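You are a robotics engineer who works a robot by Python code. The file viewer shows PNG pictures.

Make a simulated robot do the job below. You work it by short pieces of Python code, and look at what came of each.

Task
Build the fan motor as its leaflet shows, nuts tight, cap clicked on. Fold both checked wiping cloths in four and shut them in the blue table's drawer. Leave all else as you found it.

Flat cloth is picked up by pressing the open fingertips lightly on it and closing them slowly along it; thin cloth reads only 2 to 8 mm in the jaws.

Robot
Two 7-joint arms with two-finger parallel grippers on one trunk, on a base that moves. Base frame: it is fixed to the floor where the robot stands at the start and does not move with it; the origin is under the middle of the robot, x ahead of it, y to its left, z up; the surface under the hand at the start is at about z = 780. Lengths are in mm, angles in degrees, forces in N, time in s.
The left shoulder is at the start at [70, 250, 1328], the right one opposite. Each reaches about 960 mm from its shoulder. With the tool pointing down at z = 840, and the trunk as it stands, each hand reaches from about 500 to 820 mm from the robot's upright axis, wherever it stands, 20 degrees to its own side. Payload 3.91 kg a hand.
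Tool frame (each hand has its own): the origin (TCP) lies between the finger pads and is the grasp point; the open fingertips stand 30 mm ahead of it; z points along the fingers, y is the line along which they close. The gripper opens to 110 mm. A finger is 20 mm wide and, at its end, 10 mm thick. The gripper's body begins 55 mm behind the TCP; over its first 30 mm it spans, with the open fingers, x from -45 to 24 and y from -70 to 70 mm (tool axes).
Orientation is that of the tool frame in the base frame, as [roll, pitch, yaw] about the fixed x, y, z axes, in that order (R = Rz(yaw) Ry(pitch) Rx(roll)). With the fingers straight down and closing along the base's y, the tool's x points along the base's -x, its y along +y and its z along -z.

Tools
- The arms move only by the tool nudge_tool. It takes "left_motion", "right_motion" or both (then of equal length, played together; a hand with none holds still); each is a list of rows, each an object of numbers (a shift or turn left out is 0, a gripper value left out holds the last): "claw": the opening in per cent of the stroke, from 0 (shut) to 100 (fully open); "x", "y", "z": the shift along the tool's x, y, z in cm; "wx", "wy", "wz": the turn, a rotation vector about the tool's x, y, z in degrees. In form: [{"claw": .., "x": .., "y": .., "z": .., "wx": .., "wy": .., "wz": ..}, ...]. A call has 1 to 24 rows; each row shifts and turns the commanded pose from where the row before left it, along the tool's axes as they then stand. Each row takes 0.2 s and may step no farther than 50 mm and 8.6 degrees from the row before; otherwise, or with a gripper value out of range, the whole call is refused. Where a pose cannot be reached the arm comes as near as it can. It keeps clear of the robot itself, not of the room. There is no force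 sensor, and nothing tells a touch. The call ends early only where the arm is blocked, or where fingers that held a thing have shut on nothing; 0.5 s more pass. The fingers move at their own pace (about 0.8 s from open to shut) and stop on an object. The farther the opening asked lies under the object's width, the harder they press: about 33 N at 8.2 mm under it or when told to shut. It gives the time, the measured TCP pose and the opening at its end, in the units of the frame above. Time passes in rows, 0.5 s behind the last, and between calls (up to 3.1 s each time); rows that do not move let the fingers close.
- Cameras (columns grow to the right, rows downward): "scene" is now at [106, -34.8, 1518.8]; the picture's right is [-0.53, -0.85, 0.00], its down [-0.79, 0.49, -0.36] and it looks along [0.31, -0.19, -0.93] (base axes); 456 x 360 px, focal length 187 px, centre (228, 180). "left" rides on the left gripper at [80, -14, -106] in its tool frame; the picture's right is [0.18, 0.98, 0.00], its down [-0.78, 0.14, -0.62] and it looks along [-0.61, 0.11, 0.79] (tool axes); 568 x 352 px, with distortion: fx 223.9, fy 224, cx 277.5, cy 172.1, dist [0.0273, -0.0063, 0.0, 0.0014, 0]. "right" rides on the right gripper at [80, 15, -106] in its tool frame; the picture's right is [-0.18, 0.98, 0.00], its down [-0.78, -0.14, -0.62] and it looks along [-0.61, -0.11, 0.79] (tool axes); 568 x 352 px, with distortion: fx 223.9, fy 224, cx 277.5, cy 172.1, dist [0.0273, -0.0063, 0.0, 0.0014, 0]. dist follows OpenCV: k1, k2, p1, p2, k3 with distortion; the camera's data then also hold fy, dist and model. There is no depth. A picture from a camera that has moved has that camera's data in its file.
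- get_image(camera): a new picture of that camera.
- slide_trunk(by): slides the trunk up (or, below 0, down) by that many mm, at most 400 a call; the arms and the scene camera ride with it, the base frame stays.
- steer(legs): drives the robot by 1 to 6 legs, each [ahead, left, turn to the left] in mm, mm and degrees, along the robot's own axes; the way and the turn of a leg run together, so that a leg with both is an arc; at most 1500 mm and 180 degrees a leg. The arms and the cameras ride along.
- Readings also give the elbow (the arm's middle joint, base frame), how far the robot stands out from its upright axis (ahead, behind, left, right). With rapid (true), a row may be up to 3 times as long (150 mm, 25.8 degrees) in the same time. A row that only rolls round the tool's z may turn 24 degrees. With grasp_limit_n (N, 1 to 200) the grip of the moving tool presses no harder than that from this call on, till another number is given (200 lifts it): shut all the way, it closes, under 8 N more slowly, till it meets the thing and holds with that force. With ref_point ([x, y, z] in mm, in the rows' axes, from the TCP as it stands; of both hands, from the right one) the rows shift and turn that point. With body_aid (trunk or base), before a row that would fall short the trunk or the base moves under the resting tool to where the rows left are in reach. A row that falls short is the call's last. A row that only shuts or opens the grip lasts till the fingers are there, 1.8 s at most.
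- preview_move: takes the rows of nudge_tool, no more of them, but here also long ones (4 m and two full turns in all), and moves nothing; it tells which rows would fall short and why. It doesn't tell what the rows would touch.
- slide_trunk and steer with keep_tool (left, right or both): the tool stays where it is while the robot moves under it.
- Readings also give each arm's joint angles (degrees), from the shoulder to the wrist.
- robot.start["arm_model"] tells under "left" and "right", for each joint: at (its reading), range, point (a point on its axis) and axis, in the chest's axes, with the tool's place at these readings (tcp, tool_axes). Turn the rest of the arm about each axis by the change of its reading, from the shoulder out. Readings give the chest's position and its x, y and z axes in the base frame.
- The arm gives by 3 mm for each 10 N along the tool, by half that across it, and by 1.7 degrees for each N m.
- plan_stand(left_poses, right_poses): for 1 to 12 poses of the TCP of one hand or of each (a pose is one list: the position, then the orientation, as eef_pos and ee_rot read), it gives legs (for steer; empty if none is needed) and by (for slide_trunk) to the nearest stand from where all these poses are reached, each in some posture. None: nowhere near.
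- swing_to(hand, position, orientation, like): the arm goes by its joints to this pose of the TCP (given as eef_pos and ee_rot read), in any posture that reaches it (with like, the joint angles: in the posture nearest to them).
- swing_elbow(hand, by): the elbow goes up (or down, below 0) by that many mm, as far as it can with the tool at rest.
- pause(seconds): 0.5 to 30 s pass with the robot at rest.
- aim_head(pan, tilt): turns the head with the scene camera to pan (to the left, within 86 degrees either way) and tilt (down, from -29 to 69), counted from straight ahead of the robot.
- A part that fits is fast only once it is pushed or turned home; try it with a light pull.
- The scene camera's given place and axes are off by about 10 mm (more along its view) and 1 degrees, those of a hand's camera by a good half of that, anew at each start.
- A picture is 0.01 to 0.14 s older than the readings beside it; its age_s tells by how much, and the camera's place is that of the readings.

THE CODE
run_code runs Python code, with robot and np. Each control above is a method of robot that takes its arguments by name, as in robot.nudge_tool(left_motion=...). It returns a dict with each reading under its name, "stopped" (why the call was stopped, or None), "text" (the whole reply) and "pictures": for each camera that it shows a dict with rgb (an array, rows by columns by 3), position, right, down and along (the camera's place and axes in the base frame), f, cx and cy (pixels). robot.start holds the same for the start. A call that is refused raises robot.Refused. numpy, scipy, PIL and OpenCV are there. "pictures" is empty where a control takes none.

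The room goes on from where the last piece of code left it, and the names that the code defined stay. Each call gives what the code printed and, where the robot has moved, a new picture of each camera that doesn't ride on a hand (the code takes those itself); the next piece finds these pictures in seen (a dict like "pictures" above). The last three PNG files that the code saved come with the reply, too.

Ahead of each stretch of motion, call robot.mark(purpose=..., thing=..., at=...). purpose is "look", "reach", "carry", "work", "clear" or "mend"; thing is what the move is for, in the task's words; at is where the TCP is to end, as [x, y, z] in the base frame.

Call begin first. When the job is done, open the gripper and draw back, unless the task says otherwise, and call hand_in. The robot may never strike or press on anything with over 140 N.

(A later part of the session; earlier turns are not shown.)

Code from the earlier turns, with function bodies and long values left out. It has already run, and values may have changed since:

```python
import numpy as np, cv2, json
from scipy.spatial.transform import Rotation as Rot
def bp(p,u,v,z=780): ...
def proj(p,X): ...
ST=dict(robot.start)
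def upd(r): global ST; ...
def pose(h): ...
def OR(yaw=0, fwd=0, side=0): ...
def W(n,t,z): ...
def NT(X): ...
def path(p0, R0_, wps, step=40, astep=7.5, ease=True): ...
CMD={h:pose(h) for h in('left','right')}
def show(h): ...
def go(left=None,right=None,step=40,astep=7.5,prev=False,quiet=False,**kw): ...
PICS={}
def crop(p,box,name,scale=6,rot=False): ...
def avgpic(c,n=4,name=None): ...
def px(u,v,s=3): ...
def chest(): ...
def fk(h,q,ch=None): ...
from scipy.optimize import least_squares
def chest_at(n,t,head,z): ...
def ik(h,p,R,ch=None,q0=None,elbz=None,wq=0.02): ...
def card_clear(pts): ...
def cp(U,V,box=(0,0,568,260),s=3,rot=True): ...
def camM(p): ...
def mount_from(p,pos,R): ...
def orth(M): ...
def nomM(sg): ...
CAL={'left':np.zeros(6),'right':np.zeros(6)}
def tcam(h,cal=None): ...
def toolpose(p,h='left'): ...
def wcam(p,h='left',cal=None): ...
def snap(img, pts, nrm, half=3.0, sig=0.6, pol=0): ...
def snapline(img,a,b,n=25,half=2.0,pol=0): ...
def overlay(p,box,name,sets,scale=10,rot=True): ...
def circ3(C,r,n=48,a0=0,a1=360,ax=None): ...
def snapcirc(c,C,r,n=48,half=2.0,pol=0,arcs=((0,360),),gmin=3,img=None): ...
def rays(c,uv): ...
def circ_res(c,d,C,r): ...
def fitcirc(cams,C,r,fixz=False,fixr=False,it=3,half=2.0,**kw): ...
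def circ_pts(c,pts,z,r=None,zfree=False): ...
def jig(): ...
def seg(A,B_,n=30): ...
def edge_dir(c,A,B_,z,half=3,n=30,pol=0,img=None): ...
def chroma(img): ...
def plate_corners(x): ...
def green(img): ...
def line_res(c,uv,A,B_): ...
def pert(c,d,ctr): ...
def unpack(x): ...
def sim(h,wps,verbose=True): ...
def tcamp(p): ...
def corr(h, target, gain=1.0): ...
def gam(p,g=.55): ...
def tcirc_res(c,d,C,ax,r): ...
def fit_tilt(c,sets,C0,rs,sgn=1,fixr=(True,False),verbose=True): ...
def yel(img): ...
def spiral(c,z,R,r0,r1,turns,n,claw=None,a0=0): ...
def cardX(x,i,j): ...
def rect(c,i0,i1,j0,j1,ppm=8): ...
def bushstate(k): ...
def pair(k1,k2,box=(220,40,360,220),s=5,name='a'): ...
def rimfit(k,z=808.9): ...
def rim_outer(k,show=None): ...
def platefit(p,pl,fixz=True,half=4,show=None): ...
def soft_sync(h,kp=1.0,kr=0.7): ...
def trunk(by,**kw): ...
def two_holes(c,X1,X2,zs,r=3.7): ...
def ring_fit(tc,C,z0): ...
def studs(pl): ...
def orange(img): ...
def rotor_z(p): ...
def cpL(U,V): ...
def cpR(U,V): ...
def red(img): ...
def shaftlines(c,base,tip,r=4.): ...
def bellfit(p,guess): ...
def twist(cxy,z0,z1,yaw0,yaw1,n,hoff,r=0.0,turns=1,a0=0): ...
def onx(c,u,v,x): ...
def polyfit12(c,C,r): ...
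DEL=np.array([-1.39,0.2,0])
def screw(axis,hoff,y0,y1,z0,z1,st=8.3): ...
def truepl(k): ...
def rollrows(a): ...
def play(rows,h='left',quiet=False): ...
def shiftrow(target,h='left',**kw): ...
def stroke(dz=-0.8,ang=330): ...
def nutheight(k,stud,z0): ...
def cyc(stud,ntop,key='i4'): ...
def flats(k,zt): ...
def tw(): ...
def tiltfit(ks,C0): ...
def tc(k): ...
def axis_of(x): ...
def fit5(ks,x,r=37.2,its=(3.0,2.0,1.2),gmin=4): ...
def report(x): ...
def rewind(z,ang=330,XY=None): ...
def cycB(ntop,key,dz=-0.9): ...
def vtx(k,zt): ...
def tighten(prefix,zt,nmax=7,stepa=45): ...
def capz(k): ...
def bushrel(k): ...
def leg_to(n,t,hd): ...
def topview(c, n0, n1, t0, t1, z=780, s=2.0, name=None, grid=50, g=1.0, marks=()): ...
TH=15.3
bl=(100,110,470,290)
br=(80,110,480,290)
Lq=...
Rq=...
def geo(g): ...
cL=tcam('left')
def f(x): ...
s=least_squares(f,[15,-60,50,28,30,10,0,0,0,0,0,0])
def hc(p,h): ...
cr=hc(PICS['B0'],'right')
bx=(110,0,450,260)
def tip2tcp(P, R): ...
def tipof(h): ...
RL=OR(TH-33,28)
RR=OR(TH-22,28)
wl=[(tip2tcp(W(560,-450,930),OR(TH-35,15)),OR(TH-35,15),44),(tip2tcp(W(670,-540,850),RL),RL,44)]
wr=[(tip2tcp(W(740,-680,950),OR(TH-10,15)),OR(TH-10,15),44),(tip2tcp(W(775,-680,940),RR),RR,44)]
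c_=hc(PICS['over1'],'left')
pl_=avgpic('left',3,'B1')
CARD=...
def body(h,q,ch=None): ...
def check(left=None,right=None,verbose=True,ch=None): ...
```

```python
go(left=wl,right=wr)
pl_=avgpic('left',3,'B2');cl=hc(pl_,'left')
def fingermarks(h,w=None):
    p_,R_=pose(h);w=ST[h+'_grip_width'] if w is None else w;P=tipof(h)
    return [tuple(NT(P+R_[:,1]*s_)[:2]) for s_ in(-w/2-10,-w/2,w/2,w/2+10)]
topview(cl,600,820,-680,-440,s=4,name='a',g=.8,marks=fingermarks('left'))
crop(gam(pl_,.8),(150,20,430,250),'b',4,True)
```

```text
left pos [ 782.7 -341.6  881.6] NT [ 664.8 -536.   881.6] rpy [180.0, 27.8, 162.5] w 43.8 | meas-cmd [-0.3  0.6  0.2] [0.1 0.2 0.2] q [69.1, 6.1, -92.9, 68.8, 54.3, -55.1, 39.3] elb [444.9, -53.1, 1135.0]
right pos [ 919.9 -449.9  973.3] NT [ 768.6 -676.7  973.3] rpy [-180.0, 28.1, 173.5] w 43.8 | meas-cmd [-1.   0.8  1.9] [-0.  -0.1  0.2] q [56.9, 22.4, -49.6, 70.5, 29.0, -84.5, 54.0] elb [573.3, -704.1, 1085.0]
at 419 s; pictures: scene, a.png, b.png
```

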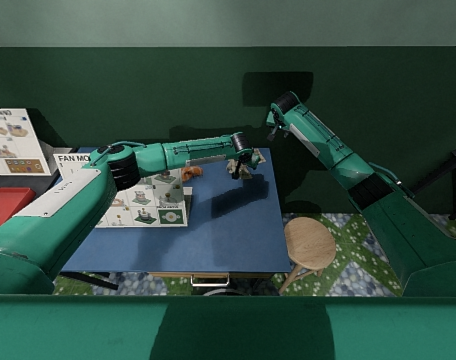

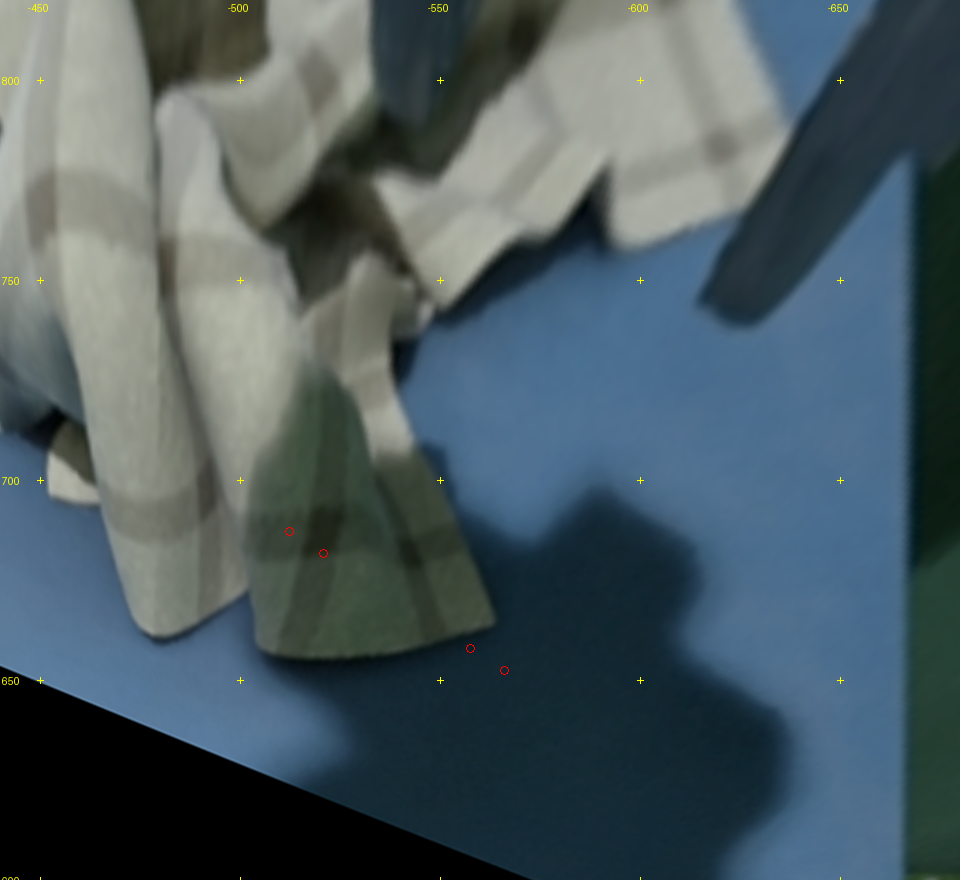

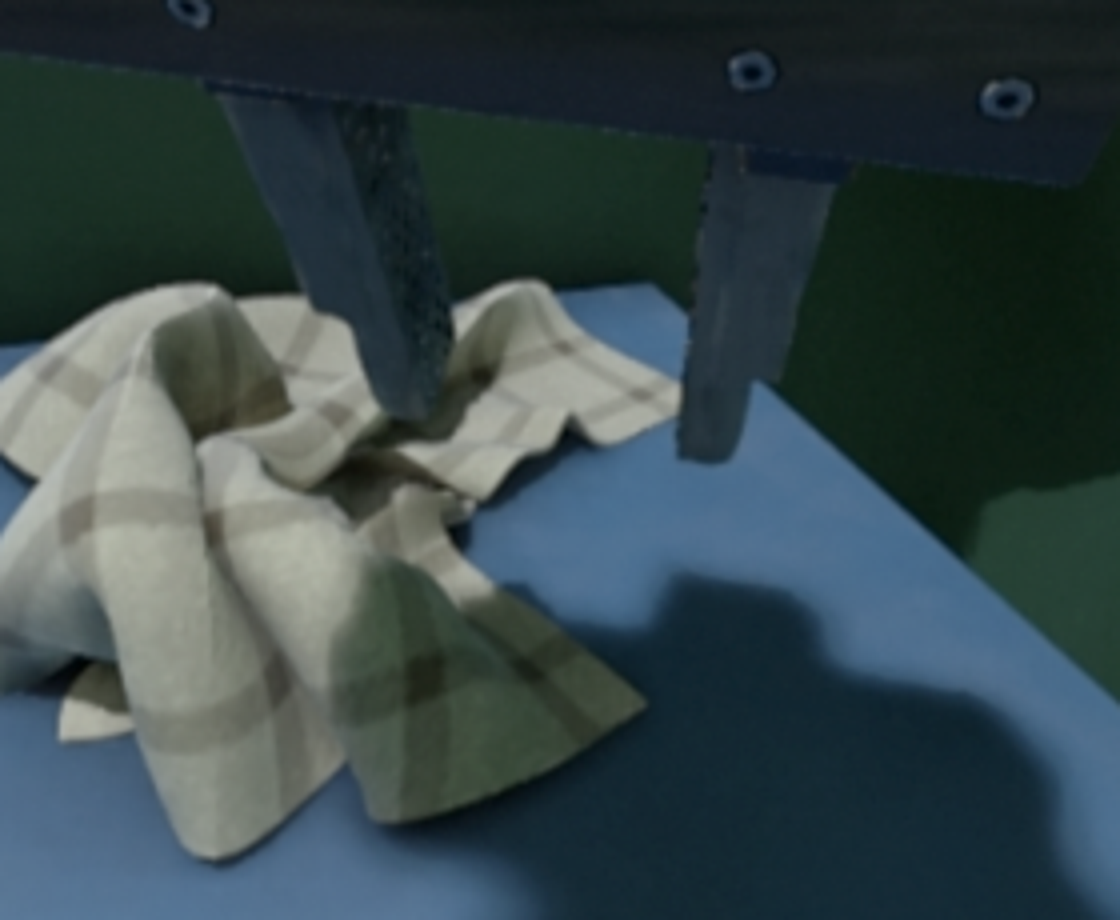

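```python
def dev(h): return (pose(h)[0]-CMD[h][0]).round(1)
PL_=np.array([677.,-544.])
go(left=[(tip2tcp(W(*PL_,805),RL),RL,40,25.),(tip2tcp(W(*PL_,784),RL),RL,40,10.)],quiet=True);print(NT(tipof('left')),dev('left'))
z=784
while dev('left')[2]<1.6 and z>772:
    z-=2.5;go(left=[(tip2tcp(W(*PL_,z),RL),RL,None)],quiet=True);print(NT(tipof('left')),dev('left'))
pl_=avgpic('left',3,'B3');crop(gam(pl_,.7),(200,60,380,220),'a',6,True)
```

```text
[ 677.  -543.   784.3] [-0.2  0.9  0.4]
[ 677.4 -542.8  782.9] [0.1 1.2 1.5]
[ 677.4 -542.7  782.5] [0.  1.2 3.5]
at 422 s; pictures: scene, a.png
```

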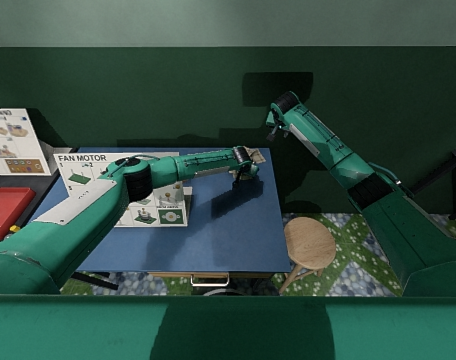

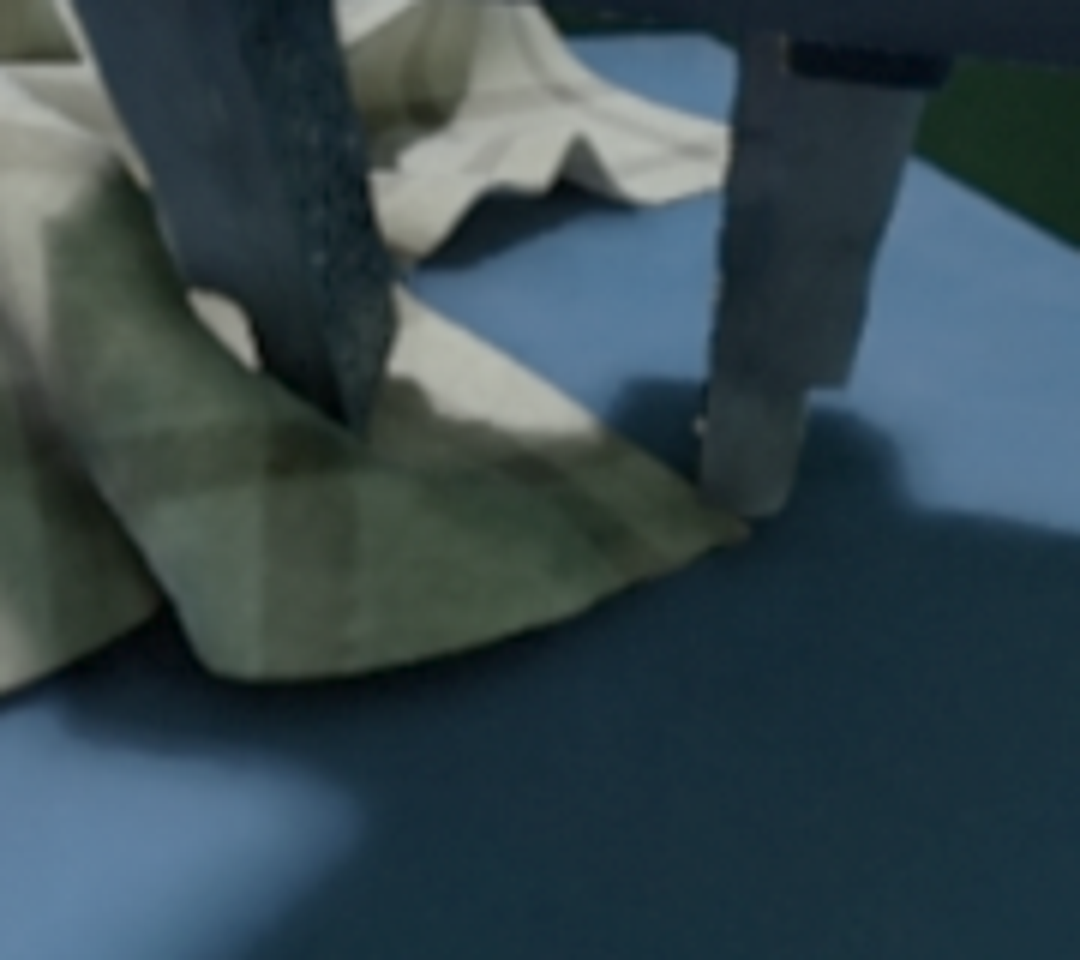

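```python
def slowclose(hs,w0,dz=0.0):
    ws=[w for w in np.arange(w0-6,11,-6)]
    rows={h:[{'claw':w/1.1} for w in ws]+[{'claw':0}] for h in hs}
    r=upd(robot.nudge_tool(**{h+'_motion':rows[h] for h in hs}))
    print('closed',[ST[h+'_grip_width'] for h in hs],[dev(h) for h in hs],r['stopped'])
go(left=[(tip2tcp(W(*PL_,780.2),RL),RL,None)],quiet=True)
slowclose(['left'],40)
pl_=avgpic('left',3,'B4')
go(left=[(tip2tcp(W(*(PL_+[-8,3]),812),RL),RL,None,16.)])
pl_=avgpic('left',3,'B5')
pair('B4','B5',(220,60,360,220),4)
```

```text
closed [2.2] [array([-0.3,  1.6,  1.6])] None
left pos [ 781.5 -341.4  844. ] NT [ 663.7 -535.5  844. ] rpy [-179.9, 27.8, 162.4] w 2.2 | meas-cmd [-0.8  2.1  0.6] [-0.   0.2  0.1] q [66.7, 4.9, -94.6, 65.2, 53.2, -51.5, 38.9] elb [441.0, -63.0, 1119.0]
at 426 s; pictures: scene, a.png
```

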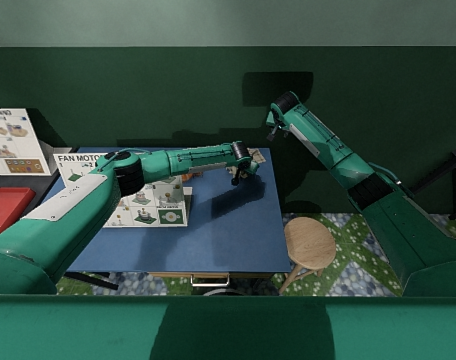

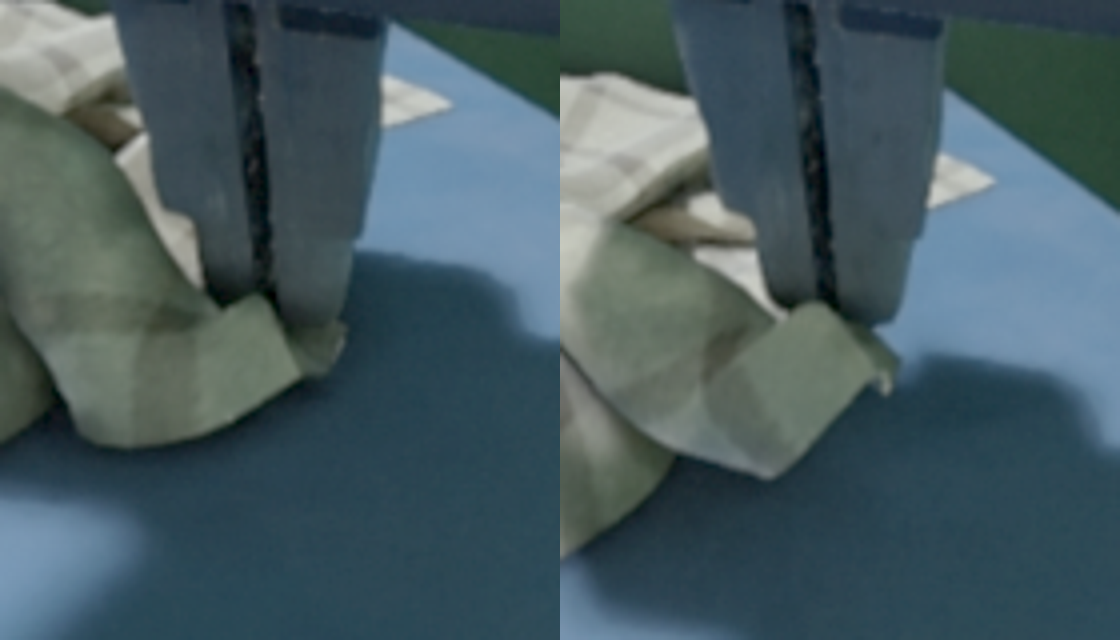

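```python
robot.mark(purpose='reach',thing='beige checked cloth',at=[float(v) for v in tip2tcp(W(785,-620,781),RR)])
RL2=OR(TH-45,20)
wl=[(tip2tcp(W(610,-505,835),RL2),RL2,None,18.)]
wr=[(tip2tcp(W(778,-650,900),RR),RR,42,20.),(tip2tcp(W(778,-624,850),RR),RR,42,20.)]
check(wl,wr+[(tip2tcp(W(783,-620,781),RR),RR,42)])
go(left=wl,right=wr)
pr=avgpic('right',3,'B6');cr=hc(pr,'right')
topview(cr,690,890,-700,-500,s=4.5,name='a',g=.8,marks=fingermarks('right'))
crop(gam(pr,.8),(130,0,430,250),'b',4,True)
```

```text
{'left': {'q': [70, 11, -96, 77, 63, -58, 27], 'err': np.float64(0.0), 'card': 40, 'over_table': 104}, 'right': {'q': [52, 10, -55, 47, 22, -65, 57], 'err': np.float64(0.0), 'card': 254, 'over_table': 63}} arms 19
left pos [ 719.9 -323.8  867.8] NT [ 608.9 -502.3  867.8] rpy [-179.9, 20.0, 150.6] w 2.2 | meas-cmd [-0.3  1.5  0.8] [-0.1  0.   0.3] q [69.4, 12.1, -95.1, 78.2, 62.2, -59.0, 27.8] elb [429.9, -14.9, 1138.0]
right pos [ 907.7 -394.2  883.1] NT [ 771.5 -619.7  883.1] rpy [-179.9, 28.0, 173.5] w 43.8 | meas-cmd [-1.4  1.7  1.7] [-0.1  0.   0.2] q [53.8, 14.7, -53.4, 60.3, 23.8, -75.9, 58.0] elb [559.2, -653.9, 1057.1]
at 428 s; pictures: scene, a.png, b.png
```

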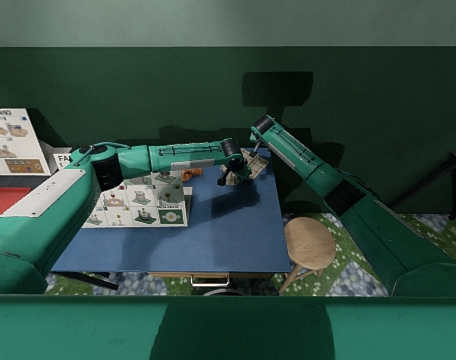

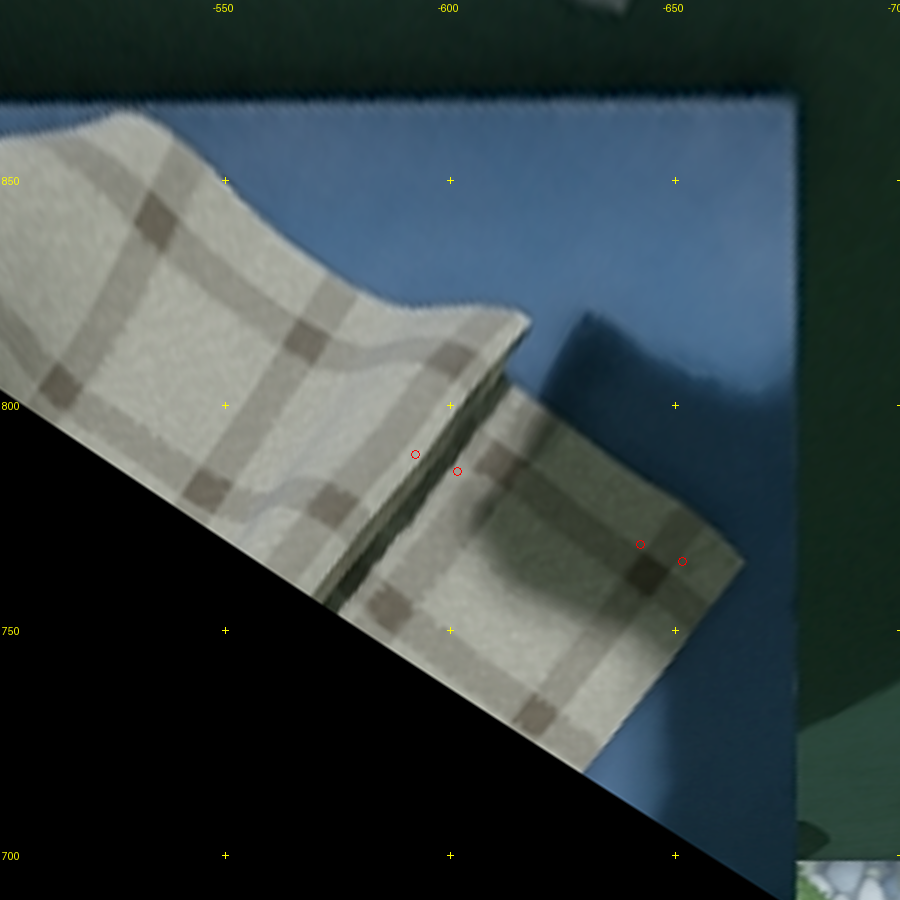

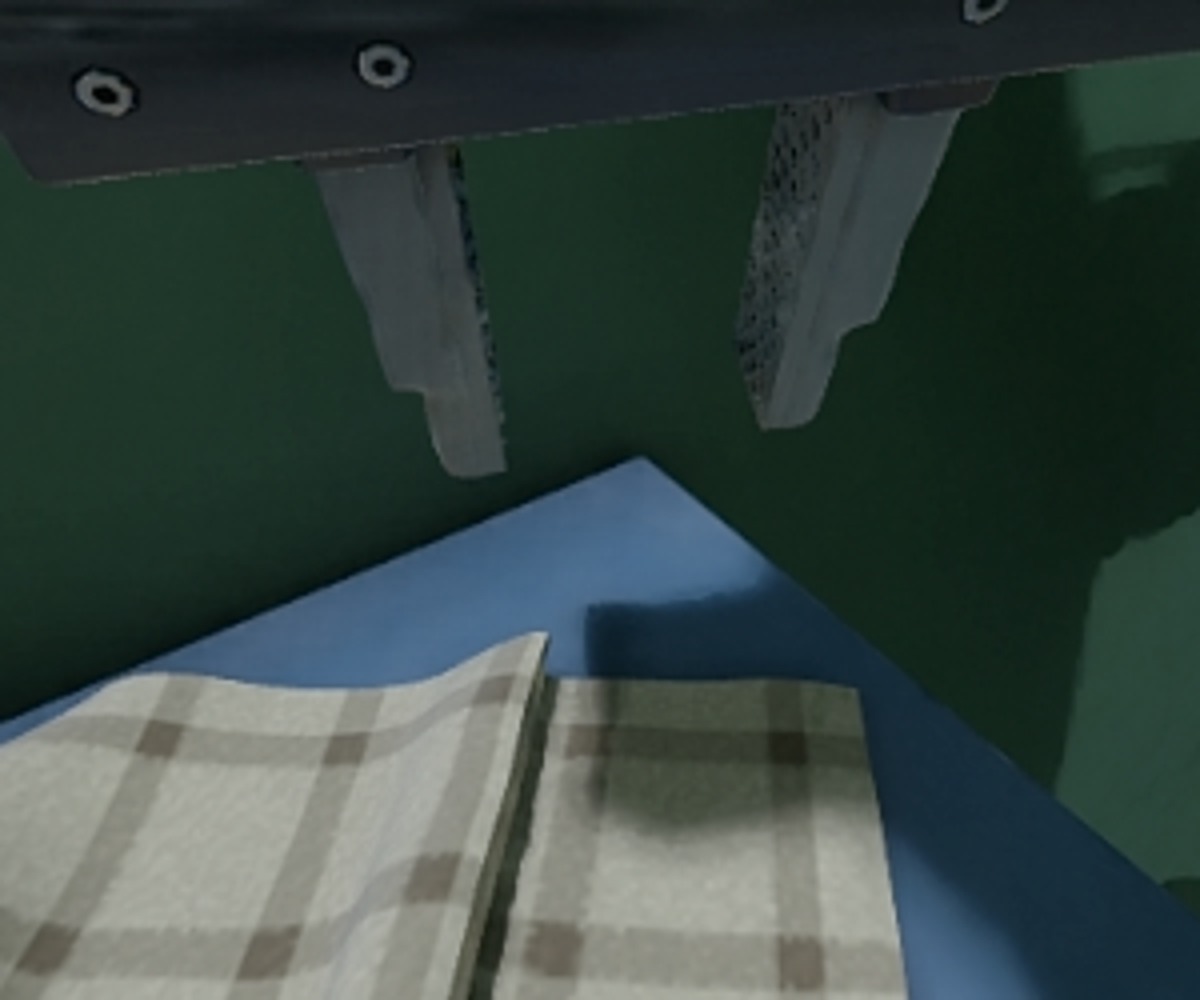

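```python
RR=OR(TH+5,28);PR_=np.array([762.5,-638.])
def touch(h,P2,R,z0=785,claw=None,pre=None):
    w=(pre or [])+[(tip2tcp(W(*P2,z0+18),R),R,claw,25.),(tip2tcp(W(*P2,z0),R),R,claw,9.)]
    go(**{h:w},quiet=True);d0=dev(h)[2];z=z0;print(NT(tipof(h)),dev(h));zs=tipof(h)[2]
    while z>768:
        z-=2.5;go(**{h:[(tip2tcp(W(*P2,z),R),R,None)]},quiet=True);zn=tipof(h)[2];print(NT(tipof(h)),dev(h))
        if dev(h)[2]-d0>1.2: break
    return z
zr=touch('right',PR_+[0.9,-2],RR,786,40)
pr=avgpic('right',3,'B7');crop(gam(pr,.7),(190,60,370,220),'a',6,True)
```

```text
[ 761.9 -638.8  787.9] [-1.7  0.8  1.9]
[ 762.3 -637.9  785.8] [-1.5  1.8  2.3]
[ 762.8 -639.1  783.3] [-0.8  0.8  2.3]
[ 762.7 -638.5  781.6] [-1.   1.3  3.1]
at 432 s; pictures: scene, a.png
```

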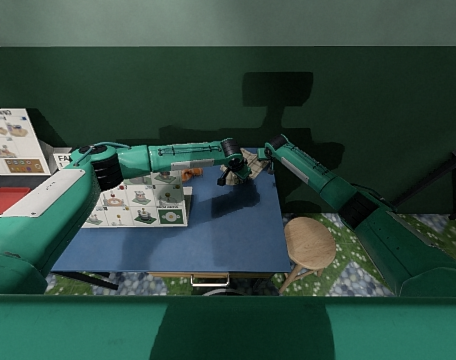

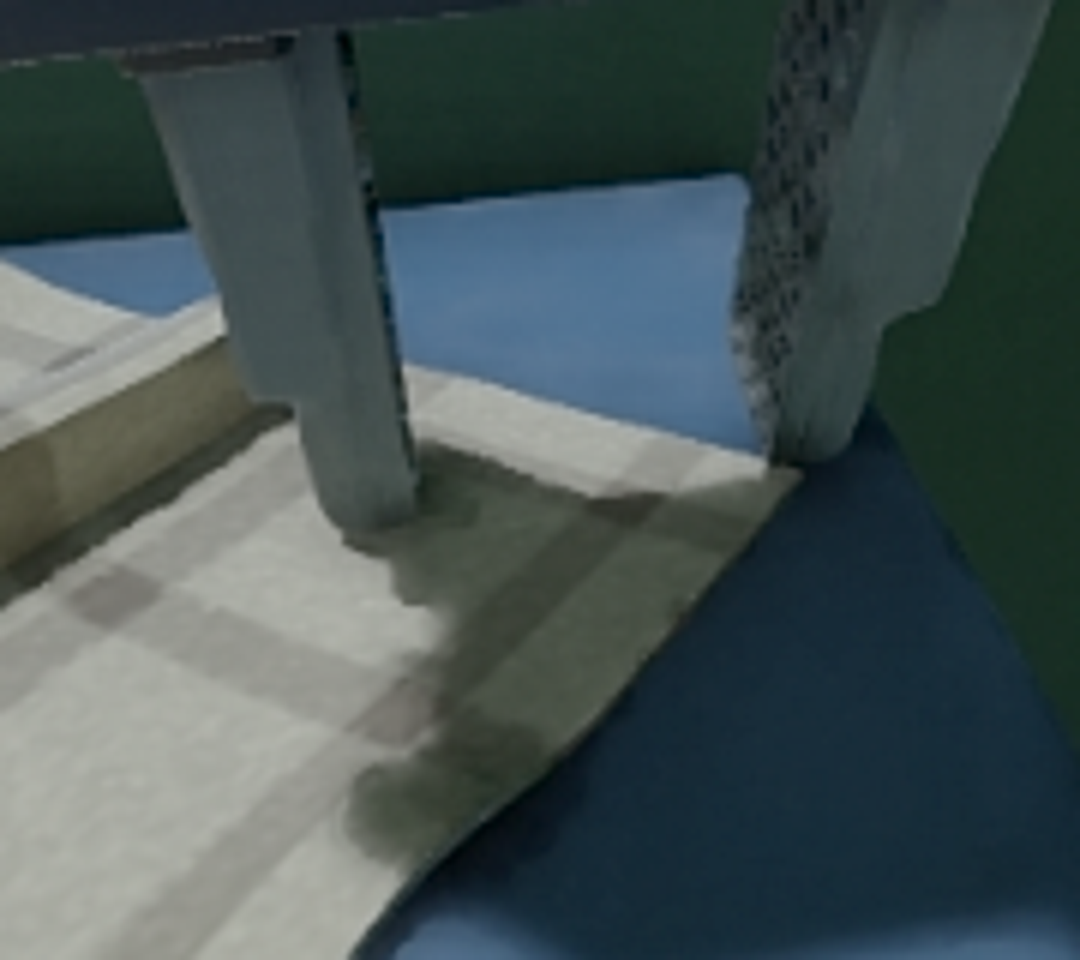

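```python
go(right=[(CMD['right'][0]+[0,0,-1.2],RR,None)],quiet=True);print(dev('right'))
slowclose(['right'],40)
avgpic('right',3,'B8')
go(right=[(tip2tcp(W(752,-640,820),RR),RR,None,16.)])
avgpic('right',3,'B9')
pair('B8','B9',(210,60,350,220),4)
```

```text
[-1.   1.2  4.1]
closed [0.0] [array([-1.6,  1.7,  4.1])] None
right pos [ 887.  -420.   853.6] NT [ 744.7 -639.2  853.6] rpy [-179.7, 28.0, -159.6] w 0.0 | meas-cmd [-1.5  1.   2.2] [-0.2 -0.1 -0. ] q [49.3, 23.7, -55.2, 68.4, 35.8, -64.6, 32.1] elb [544.1, -720.0, 1044.0]
at 435 s; pictures: scene, a.png
```

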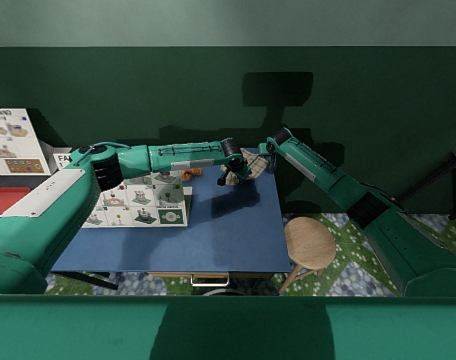

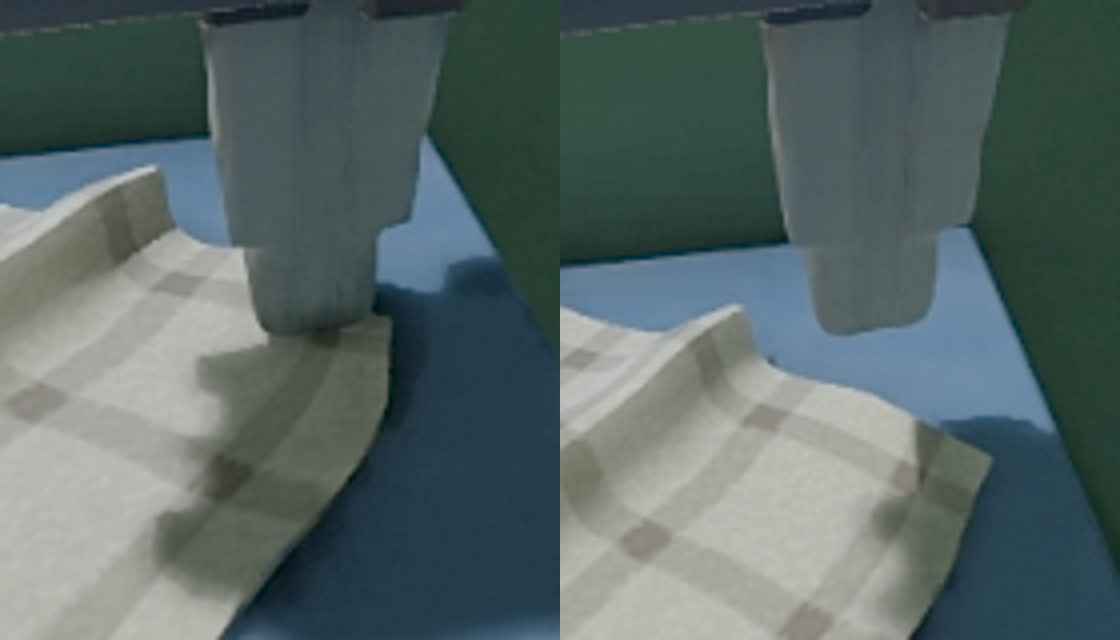

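```python
robot.mark(purpose='mend',thing='beige checked cloth',at=[float(v) for v in tip2tcp(W(760,-625,781),RR)])
cr=hc(PICS['B9'],'right')
topview(cr,690,890,-700,-500,s=4.5,name='a',g=.8,marks=fingermarks('right',52))
```

```text
at 435 s; pictures: a.png
```

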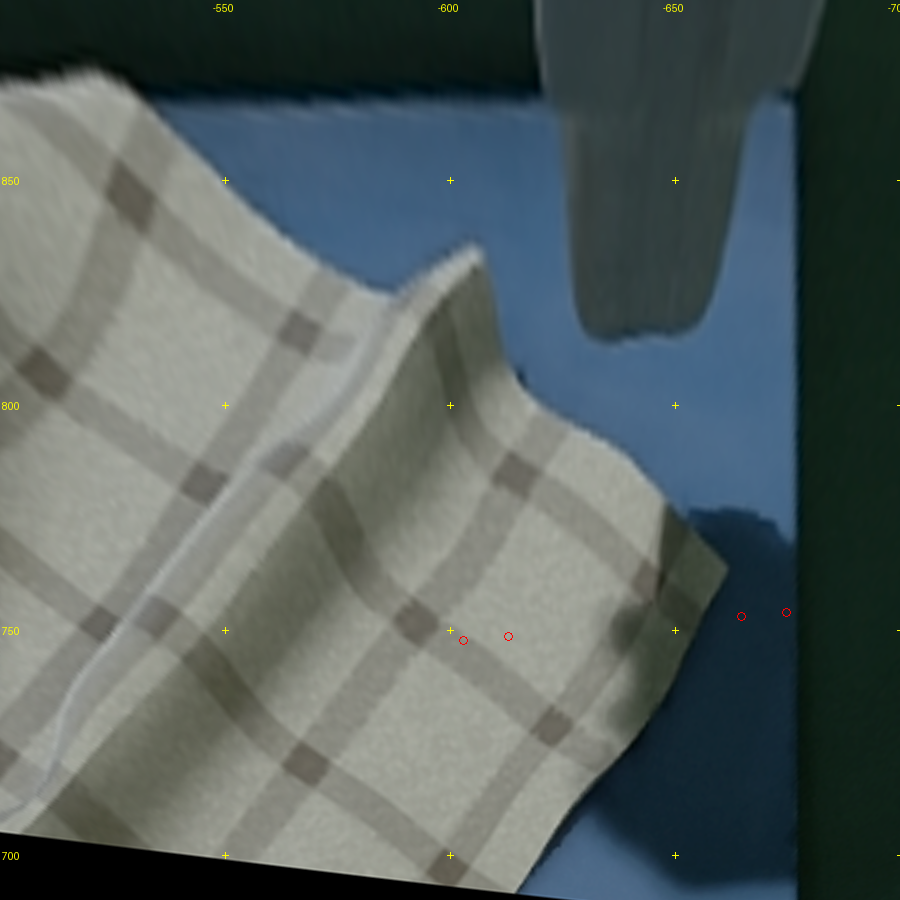

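```python
RL3=OR(TH-55,5);RR3=OR(TH+5,0)
wl=[(tip2tcp(W(510,-415,830),RL3),RL3,None,22.)]
wr=[(tip2tcp(W(720,-620,870),OR(TH+5,15)),OR(TH+5,15),56,25.),(tip2tcp(W(672,-575,865),RR3),RR3,56,25.)]
check(wl,wr+[(tip2tcp(W(680,-555,781),RR3),RR3,56)])
go(left=wl,right=wr)
pr=avgpic('right',3,'C0');cr=hc(pr,'right')
topview(cr,590,830,-680,-440,s=4,name='a',g=.8,marks=fingermarks('right'))
```

```text
{'left': {'q': [71, 21, -100, 94, 69, -70, 22], 'err': np.float64(0.0), 'card': 44, 'over_table': 124}, 'right': {'q': [53, 11, -58, 54, 48, -85, 29], 'err': np.float64(0.0), 'card': 222, 'over_table': 74}} arms 64
left pos [ 605.9 -268.6  862.2] NT [ 513.5 -419.   862.2] rpy [179.9, 5.2, 140.4] w 2.2 | meas-cmd [-0.7  1.4  0.9] [-0.1 -0.2  0.1] q [71.4, 21.6, -100.1, 94.7, 68.4, -70.3, 22.8] elb [401.9, 44.8, 1154.9]
right pos [ 798.6 -375.6  897.9] NT [ 671.2 -573.   897.9] rpy [180.0, 0.0, -159.6] w 56.0 | meas-cmd [-1.3  1.7  2.3] [0.  0.  0.1] q [55.4, 17.1, -56.1, 68.0, 51.1, -95.2, 34.0] elb [565.9, -667.9, 1069.0]
at 437 s; pictures: scene, a.png
```

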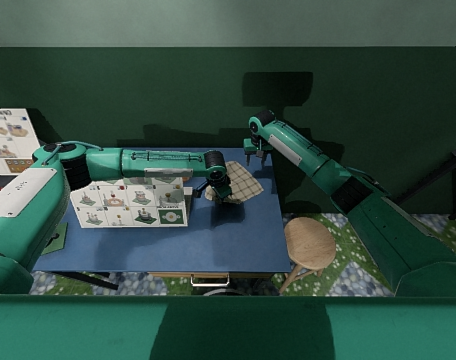

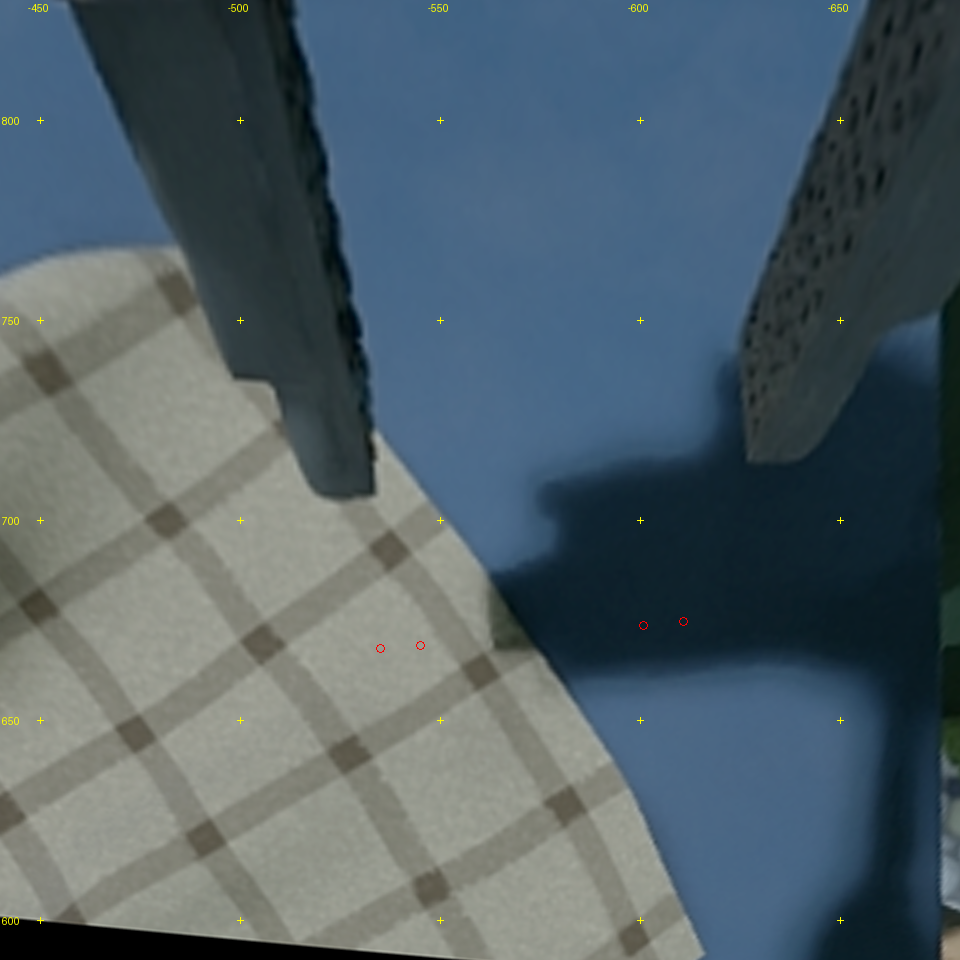

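```python
ps=avgpic('scene',8,'sc8')
crop(gam(ps,.8),(160,135,310,295),'a',7)
crop(gam(PICS['C0'],.8),(60,0,508,260),'b',3,True)
```

```text
at 437 s; pictures: a.png, b.png
```

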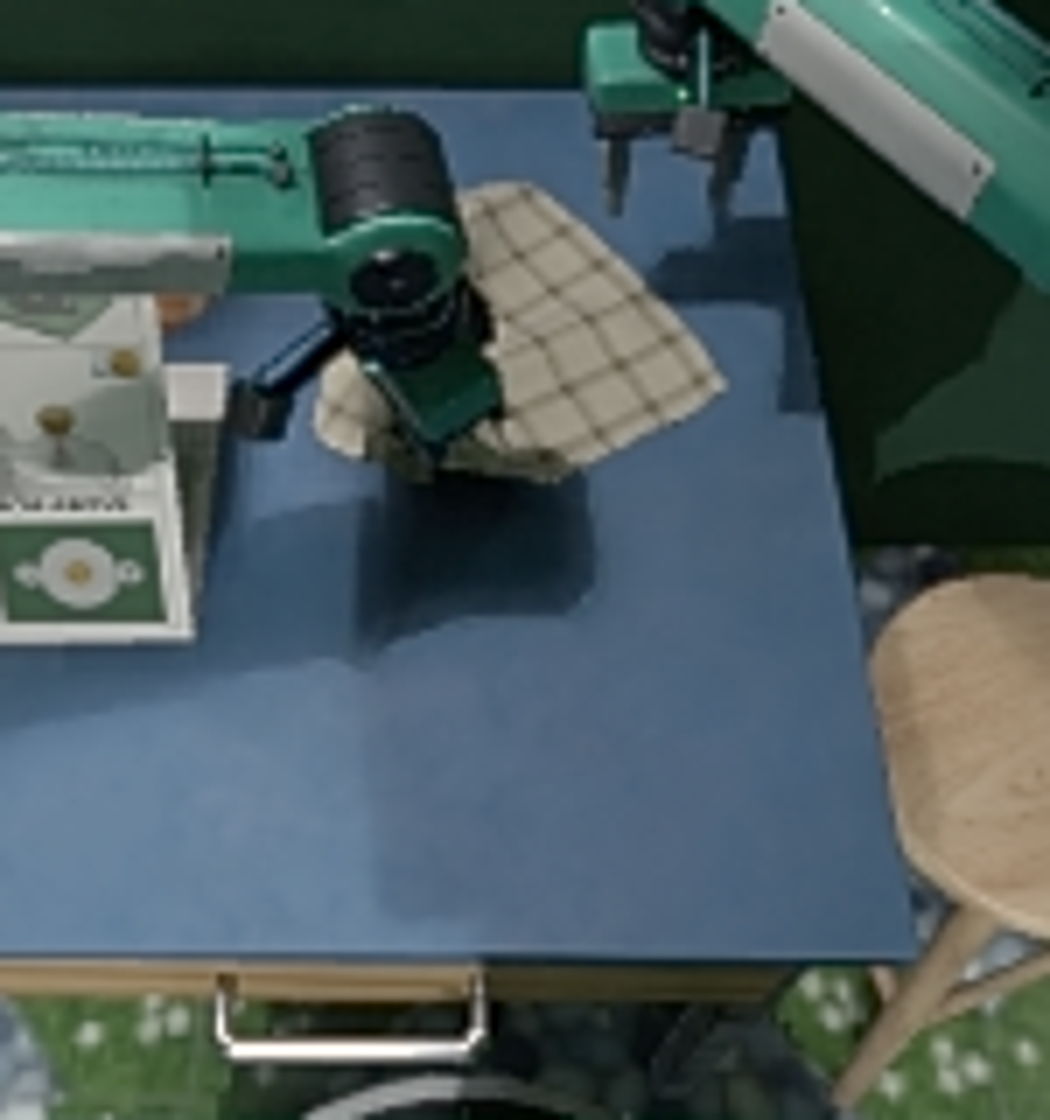

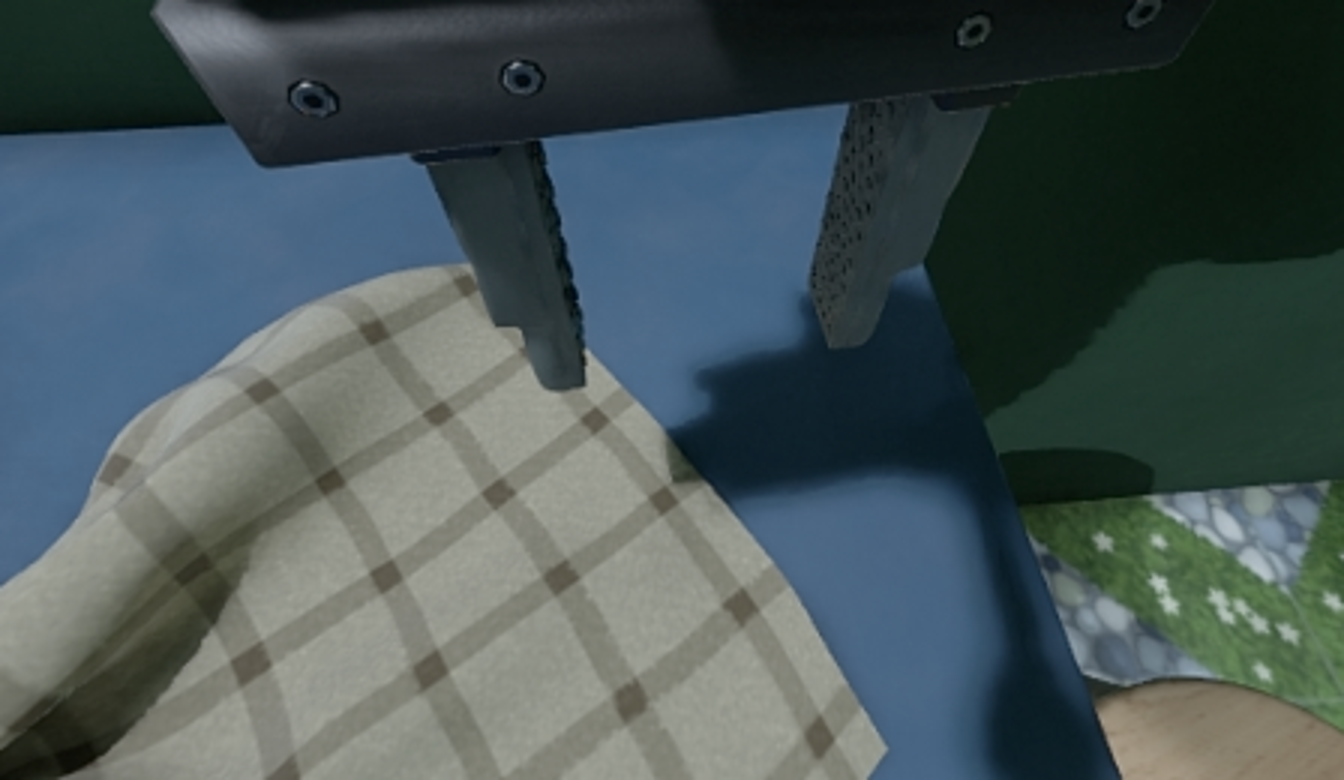

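```python
bxr=(60,0,508,260);bs=(160,135,310,295)
Pm=[bp(cr,*cp(U,V,bxr,3),781) for U,V in((887,748),(741,607),(630,703),(666,499),(560,575))];print([NT(p_) for p_ in Pm])
def scam(p,x=None):
    x=SCAL if x is None else x
    M=np.stack([p['right'],p['down'],p['along']],1);M2=M@Rot.from_rotvec(np.radians(x[3:])).as_matrix()
    return dict(p,position=p['position']+M@x[:3],right=M2[:,0],down=M2[:,1],along=M2[:,2])
o7=[(W(869,-675,779.5),px(797,492)),(W(609,-284,782),px(589,604)),(W(415,-288,782),px(579,712))]
o8=[(Pm[0],cp(726,384,bs,7,False)),(W(609,-284,782),cp(228,366,bs,7,False)),(W(415,-288,782),cp(195,639,bs,7,False))]
tR=np.mean([NT(p_)[1] for p_ in[bp(cr,*cp(1119,778,bxr,3),779.5),bp(cr,*cp(925,265,bxr,3),779.5)]]);print('right edge',tR)
def f(x):
    r=[(proj(scam(PICS['sc7'],x),X)[0]-q) for X,q in o7]+[(proj(scam(PICS['sc8'],x),X)[0]-q) for X,q in o8]
    e=[(NT(bp(scam(PICS['sc8'],x),*cp(917,957,bs,7,False),779.5))[1]-tR)/4]
    return np.r_[np.concatenate(r),e,x[:2]/8*.5,x[2]/15*.5,x[3:]/1*.5]
s=least_squares(f,np.zeros(6),diff_step=1e-2,x_scale=[8,8,8,1,1,1]) if False else least_squares(lambda x:f(x),np.ones(6)*.01,diff_step=None,jac=lambda x:np.stack([(f(x+d)-f(x-d))/(2*np.abs(d).max()) for d in np.diag([2,2,2,.2,.2,.2])],1))
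SCAL=s.x;print(SCAL.round(2),s.fun.round(1))
print('front right corner',NT(bp(scam(ps),*cp(917,957,bs,7,False),779.5)))
topview(scam(ps),200,900,-720,-200,s=1.6,name='a',g=.8)
```

```text
[array([ 591.7, -615.8,  781. ]), array([ 628.3, -581.4,  781. ]), array([ 607.3, -547.7,  781. ]), array([ 662., -561.,  781.]), array([ 641.8, -527.1,  781. ])]
right edge -675.4
[ 1.223e+01 -2.660e+00 -9.650e+00 -8.700e-01 -1.000e-02  2.000e-01] [-0.5  0.3  0.1 -0.4 -0.2 -0.1  0.2  0.5 -0.  -0.3  0.   0.   0.4  0.8
 -0.2 -0.3 -0.4 -0.   0.1]
front right corner [ 248.  -673.6  779.5]
at 437 s; pictures: a.png
```

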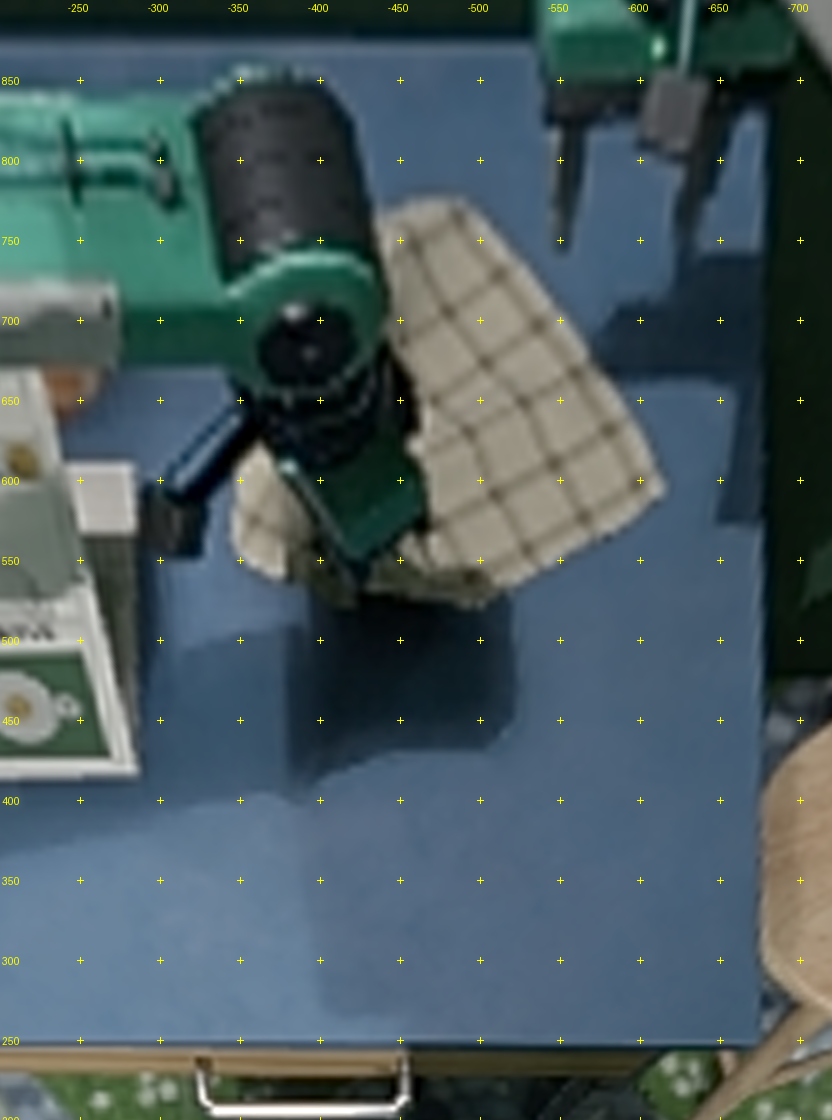

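```python
RR=OR(TH-17,0);PR_=np.array([591.7,-615.8])+38*np.array([0.29,0.957])
robot.mark(purpose='reach',thing='beige checked cloth',at=[float(v) for v in tip2tcp(W(*PR_,781),RR)])
check(None,[(tip2tcp(W(*PR_,781),RR),RR,46)])
def rdev(h): return np.degrees(Rot.from_matrix(CMD[h][1].T@pose(h)[1]).as_rotvec()).round(2)
def touch(h,P2,R,z0=785,claw=None,pre=None,need=2.0):
    w=(pre or [])+[(tip2tcp(W(*P2,z0+18),R),R,claw,25.),(tip2tcp(W(*P2,z0),R),R,claw,9.)]
    go(**{h:w},quiet=True);d0=dev(h)[2];z=z0;print(NT(tipof(h)),dev(h),rdev(h))
    while z>766:
        z-=3 if dev(h)[2]-d0<0.8 else 1.5;go(**{h:[(tip2tcp(W(*P2,z),R),R,None)]},quiet=True);print(NT(tipof(h)),dev(h),rdev(h))
        if dev(h)[2]-d0>need: break
    return z
zr=touch('right',PR_+[0.9,-2],RR,783,46)
pr=avgpic('right',3,'C1');crop(gam(pr,.7),(190,60,370,220),'a',6,True)
```

```text
{'left': {'q': [71, 21, -100, 94, 69, -70, 22], 'err': np.float64(0.0), 'card': 60, 'over_table': 124}, 'right': {'q': [43, 20, -54, 76, 45, -91, 58], 'err': np.float64(0.0), 'card': 219, 'over_table': 74}} arms 33
[ 602.2 -580.5  784.6] [-1.7  0.6  1.6] [ 0.2 -0.  -0.2]
[ 602.3 -580.3  782.1] [-1.6  0.8  2.1] [ 0.2 -0.  -0.2]
[ 602.4 -580.   781.4] [-1.7  1.1  4.4] [ 0.2 -0.1 -0.2]
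at 440 s; pictures: scene, a.png
```

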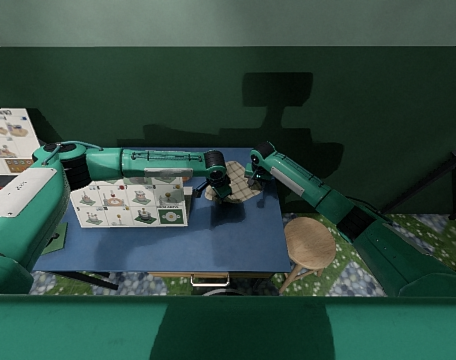

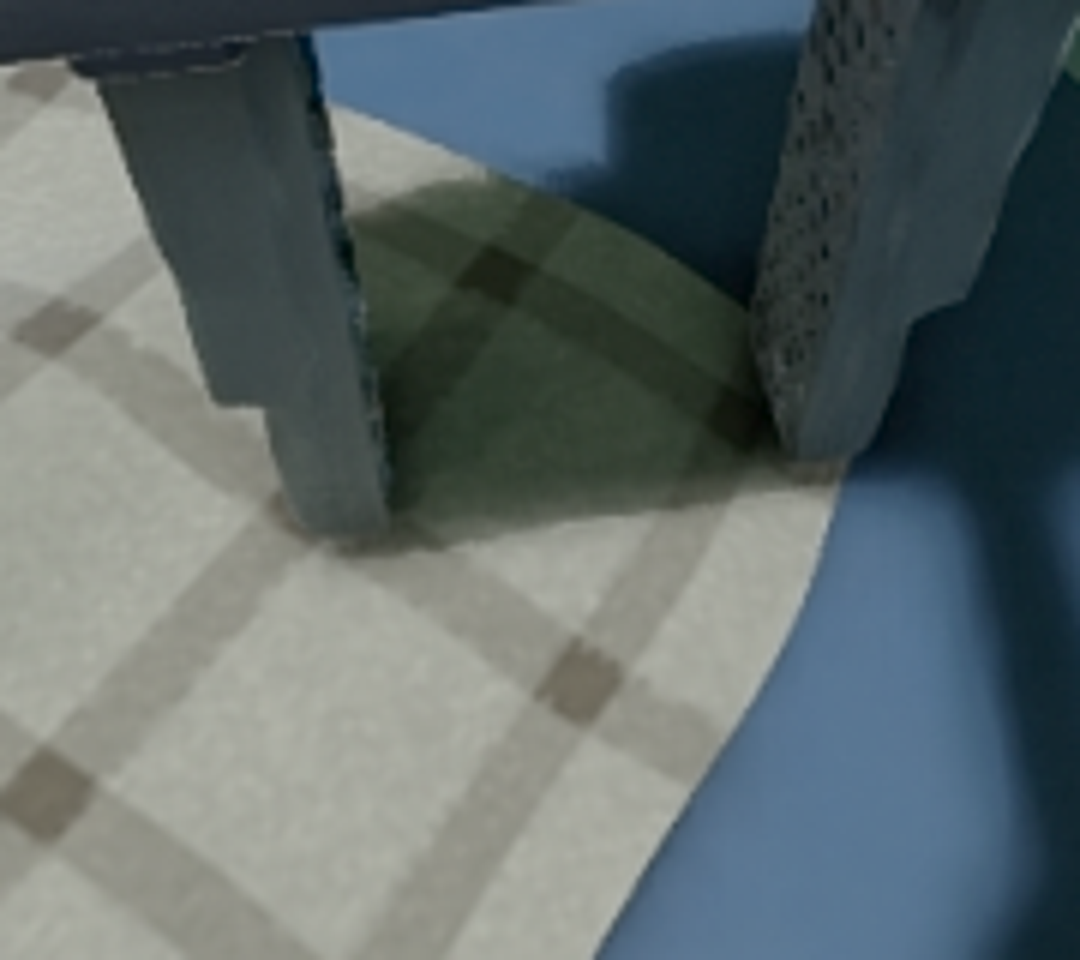

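```python
slowclose(['right'],46)
avgpic('right',3,'C2')
if ST['right_grip_width']>0.8:
    go(right=[(tip2tcp(W(*(PR_+[-8,-6]),825),RR),RR,None,18.)])
avgpic('right',3,'C3')
pair('C2','C3',(210,60,350,220),4)
```

```text
closed [0.0] [array([-1.1,  1.6,  4.5])] None
at 447 s; pictures: scene, a.png
```

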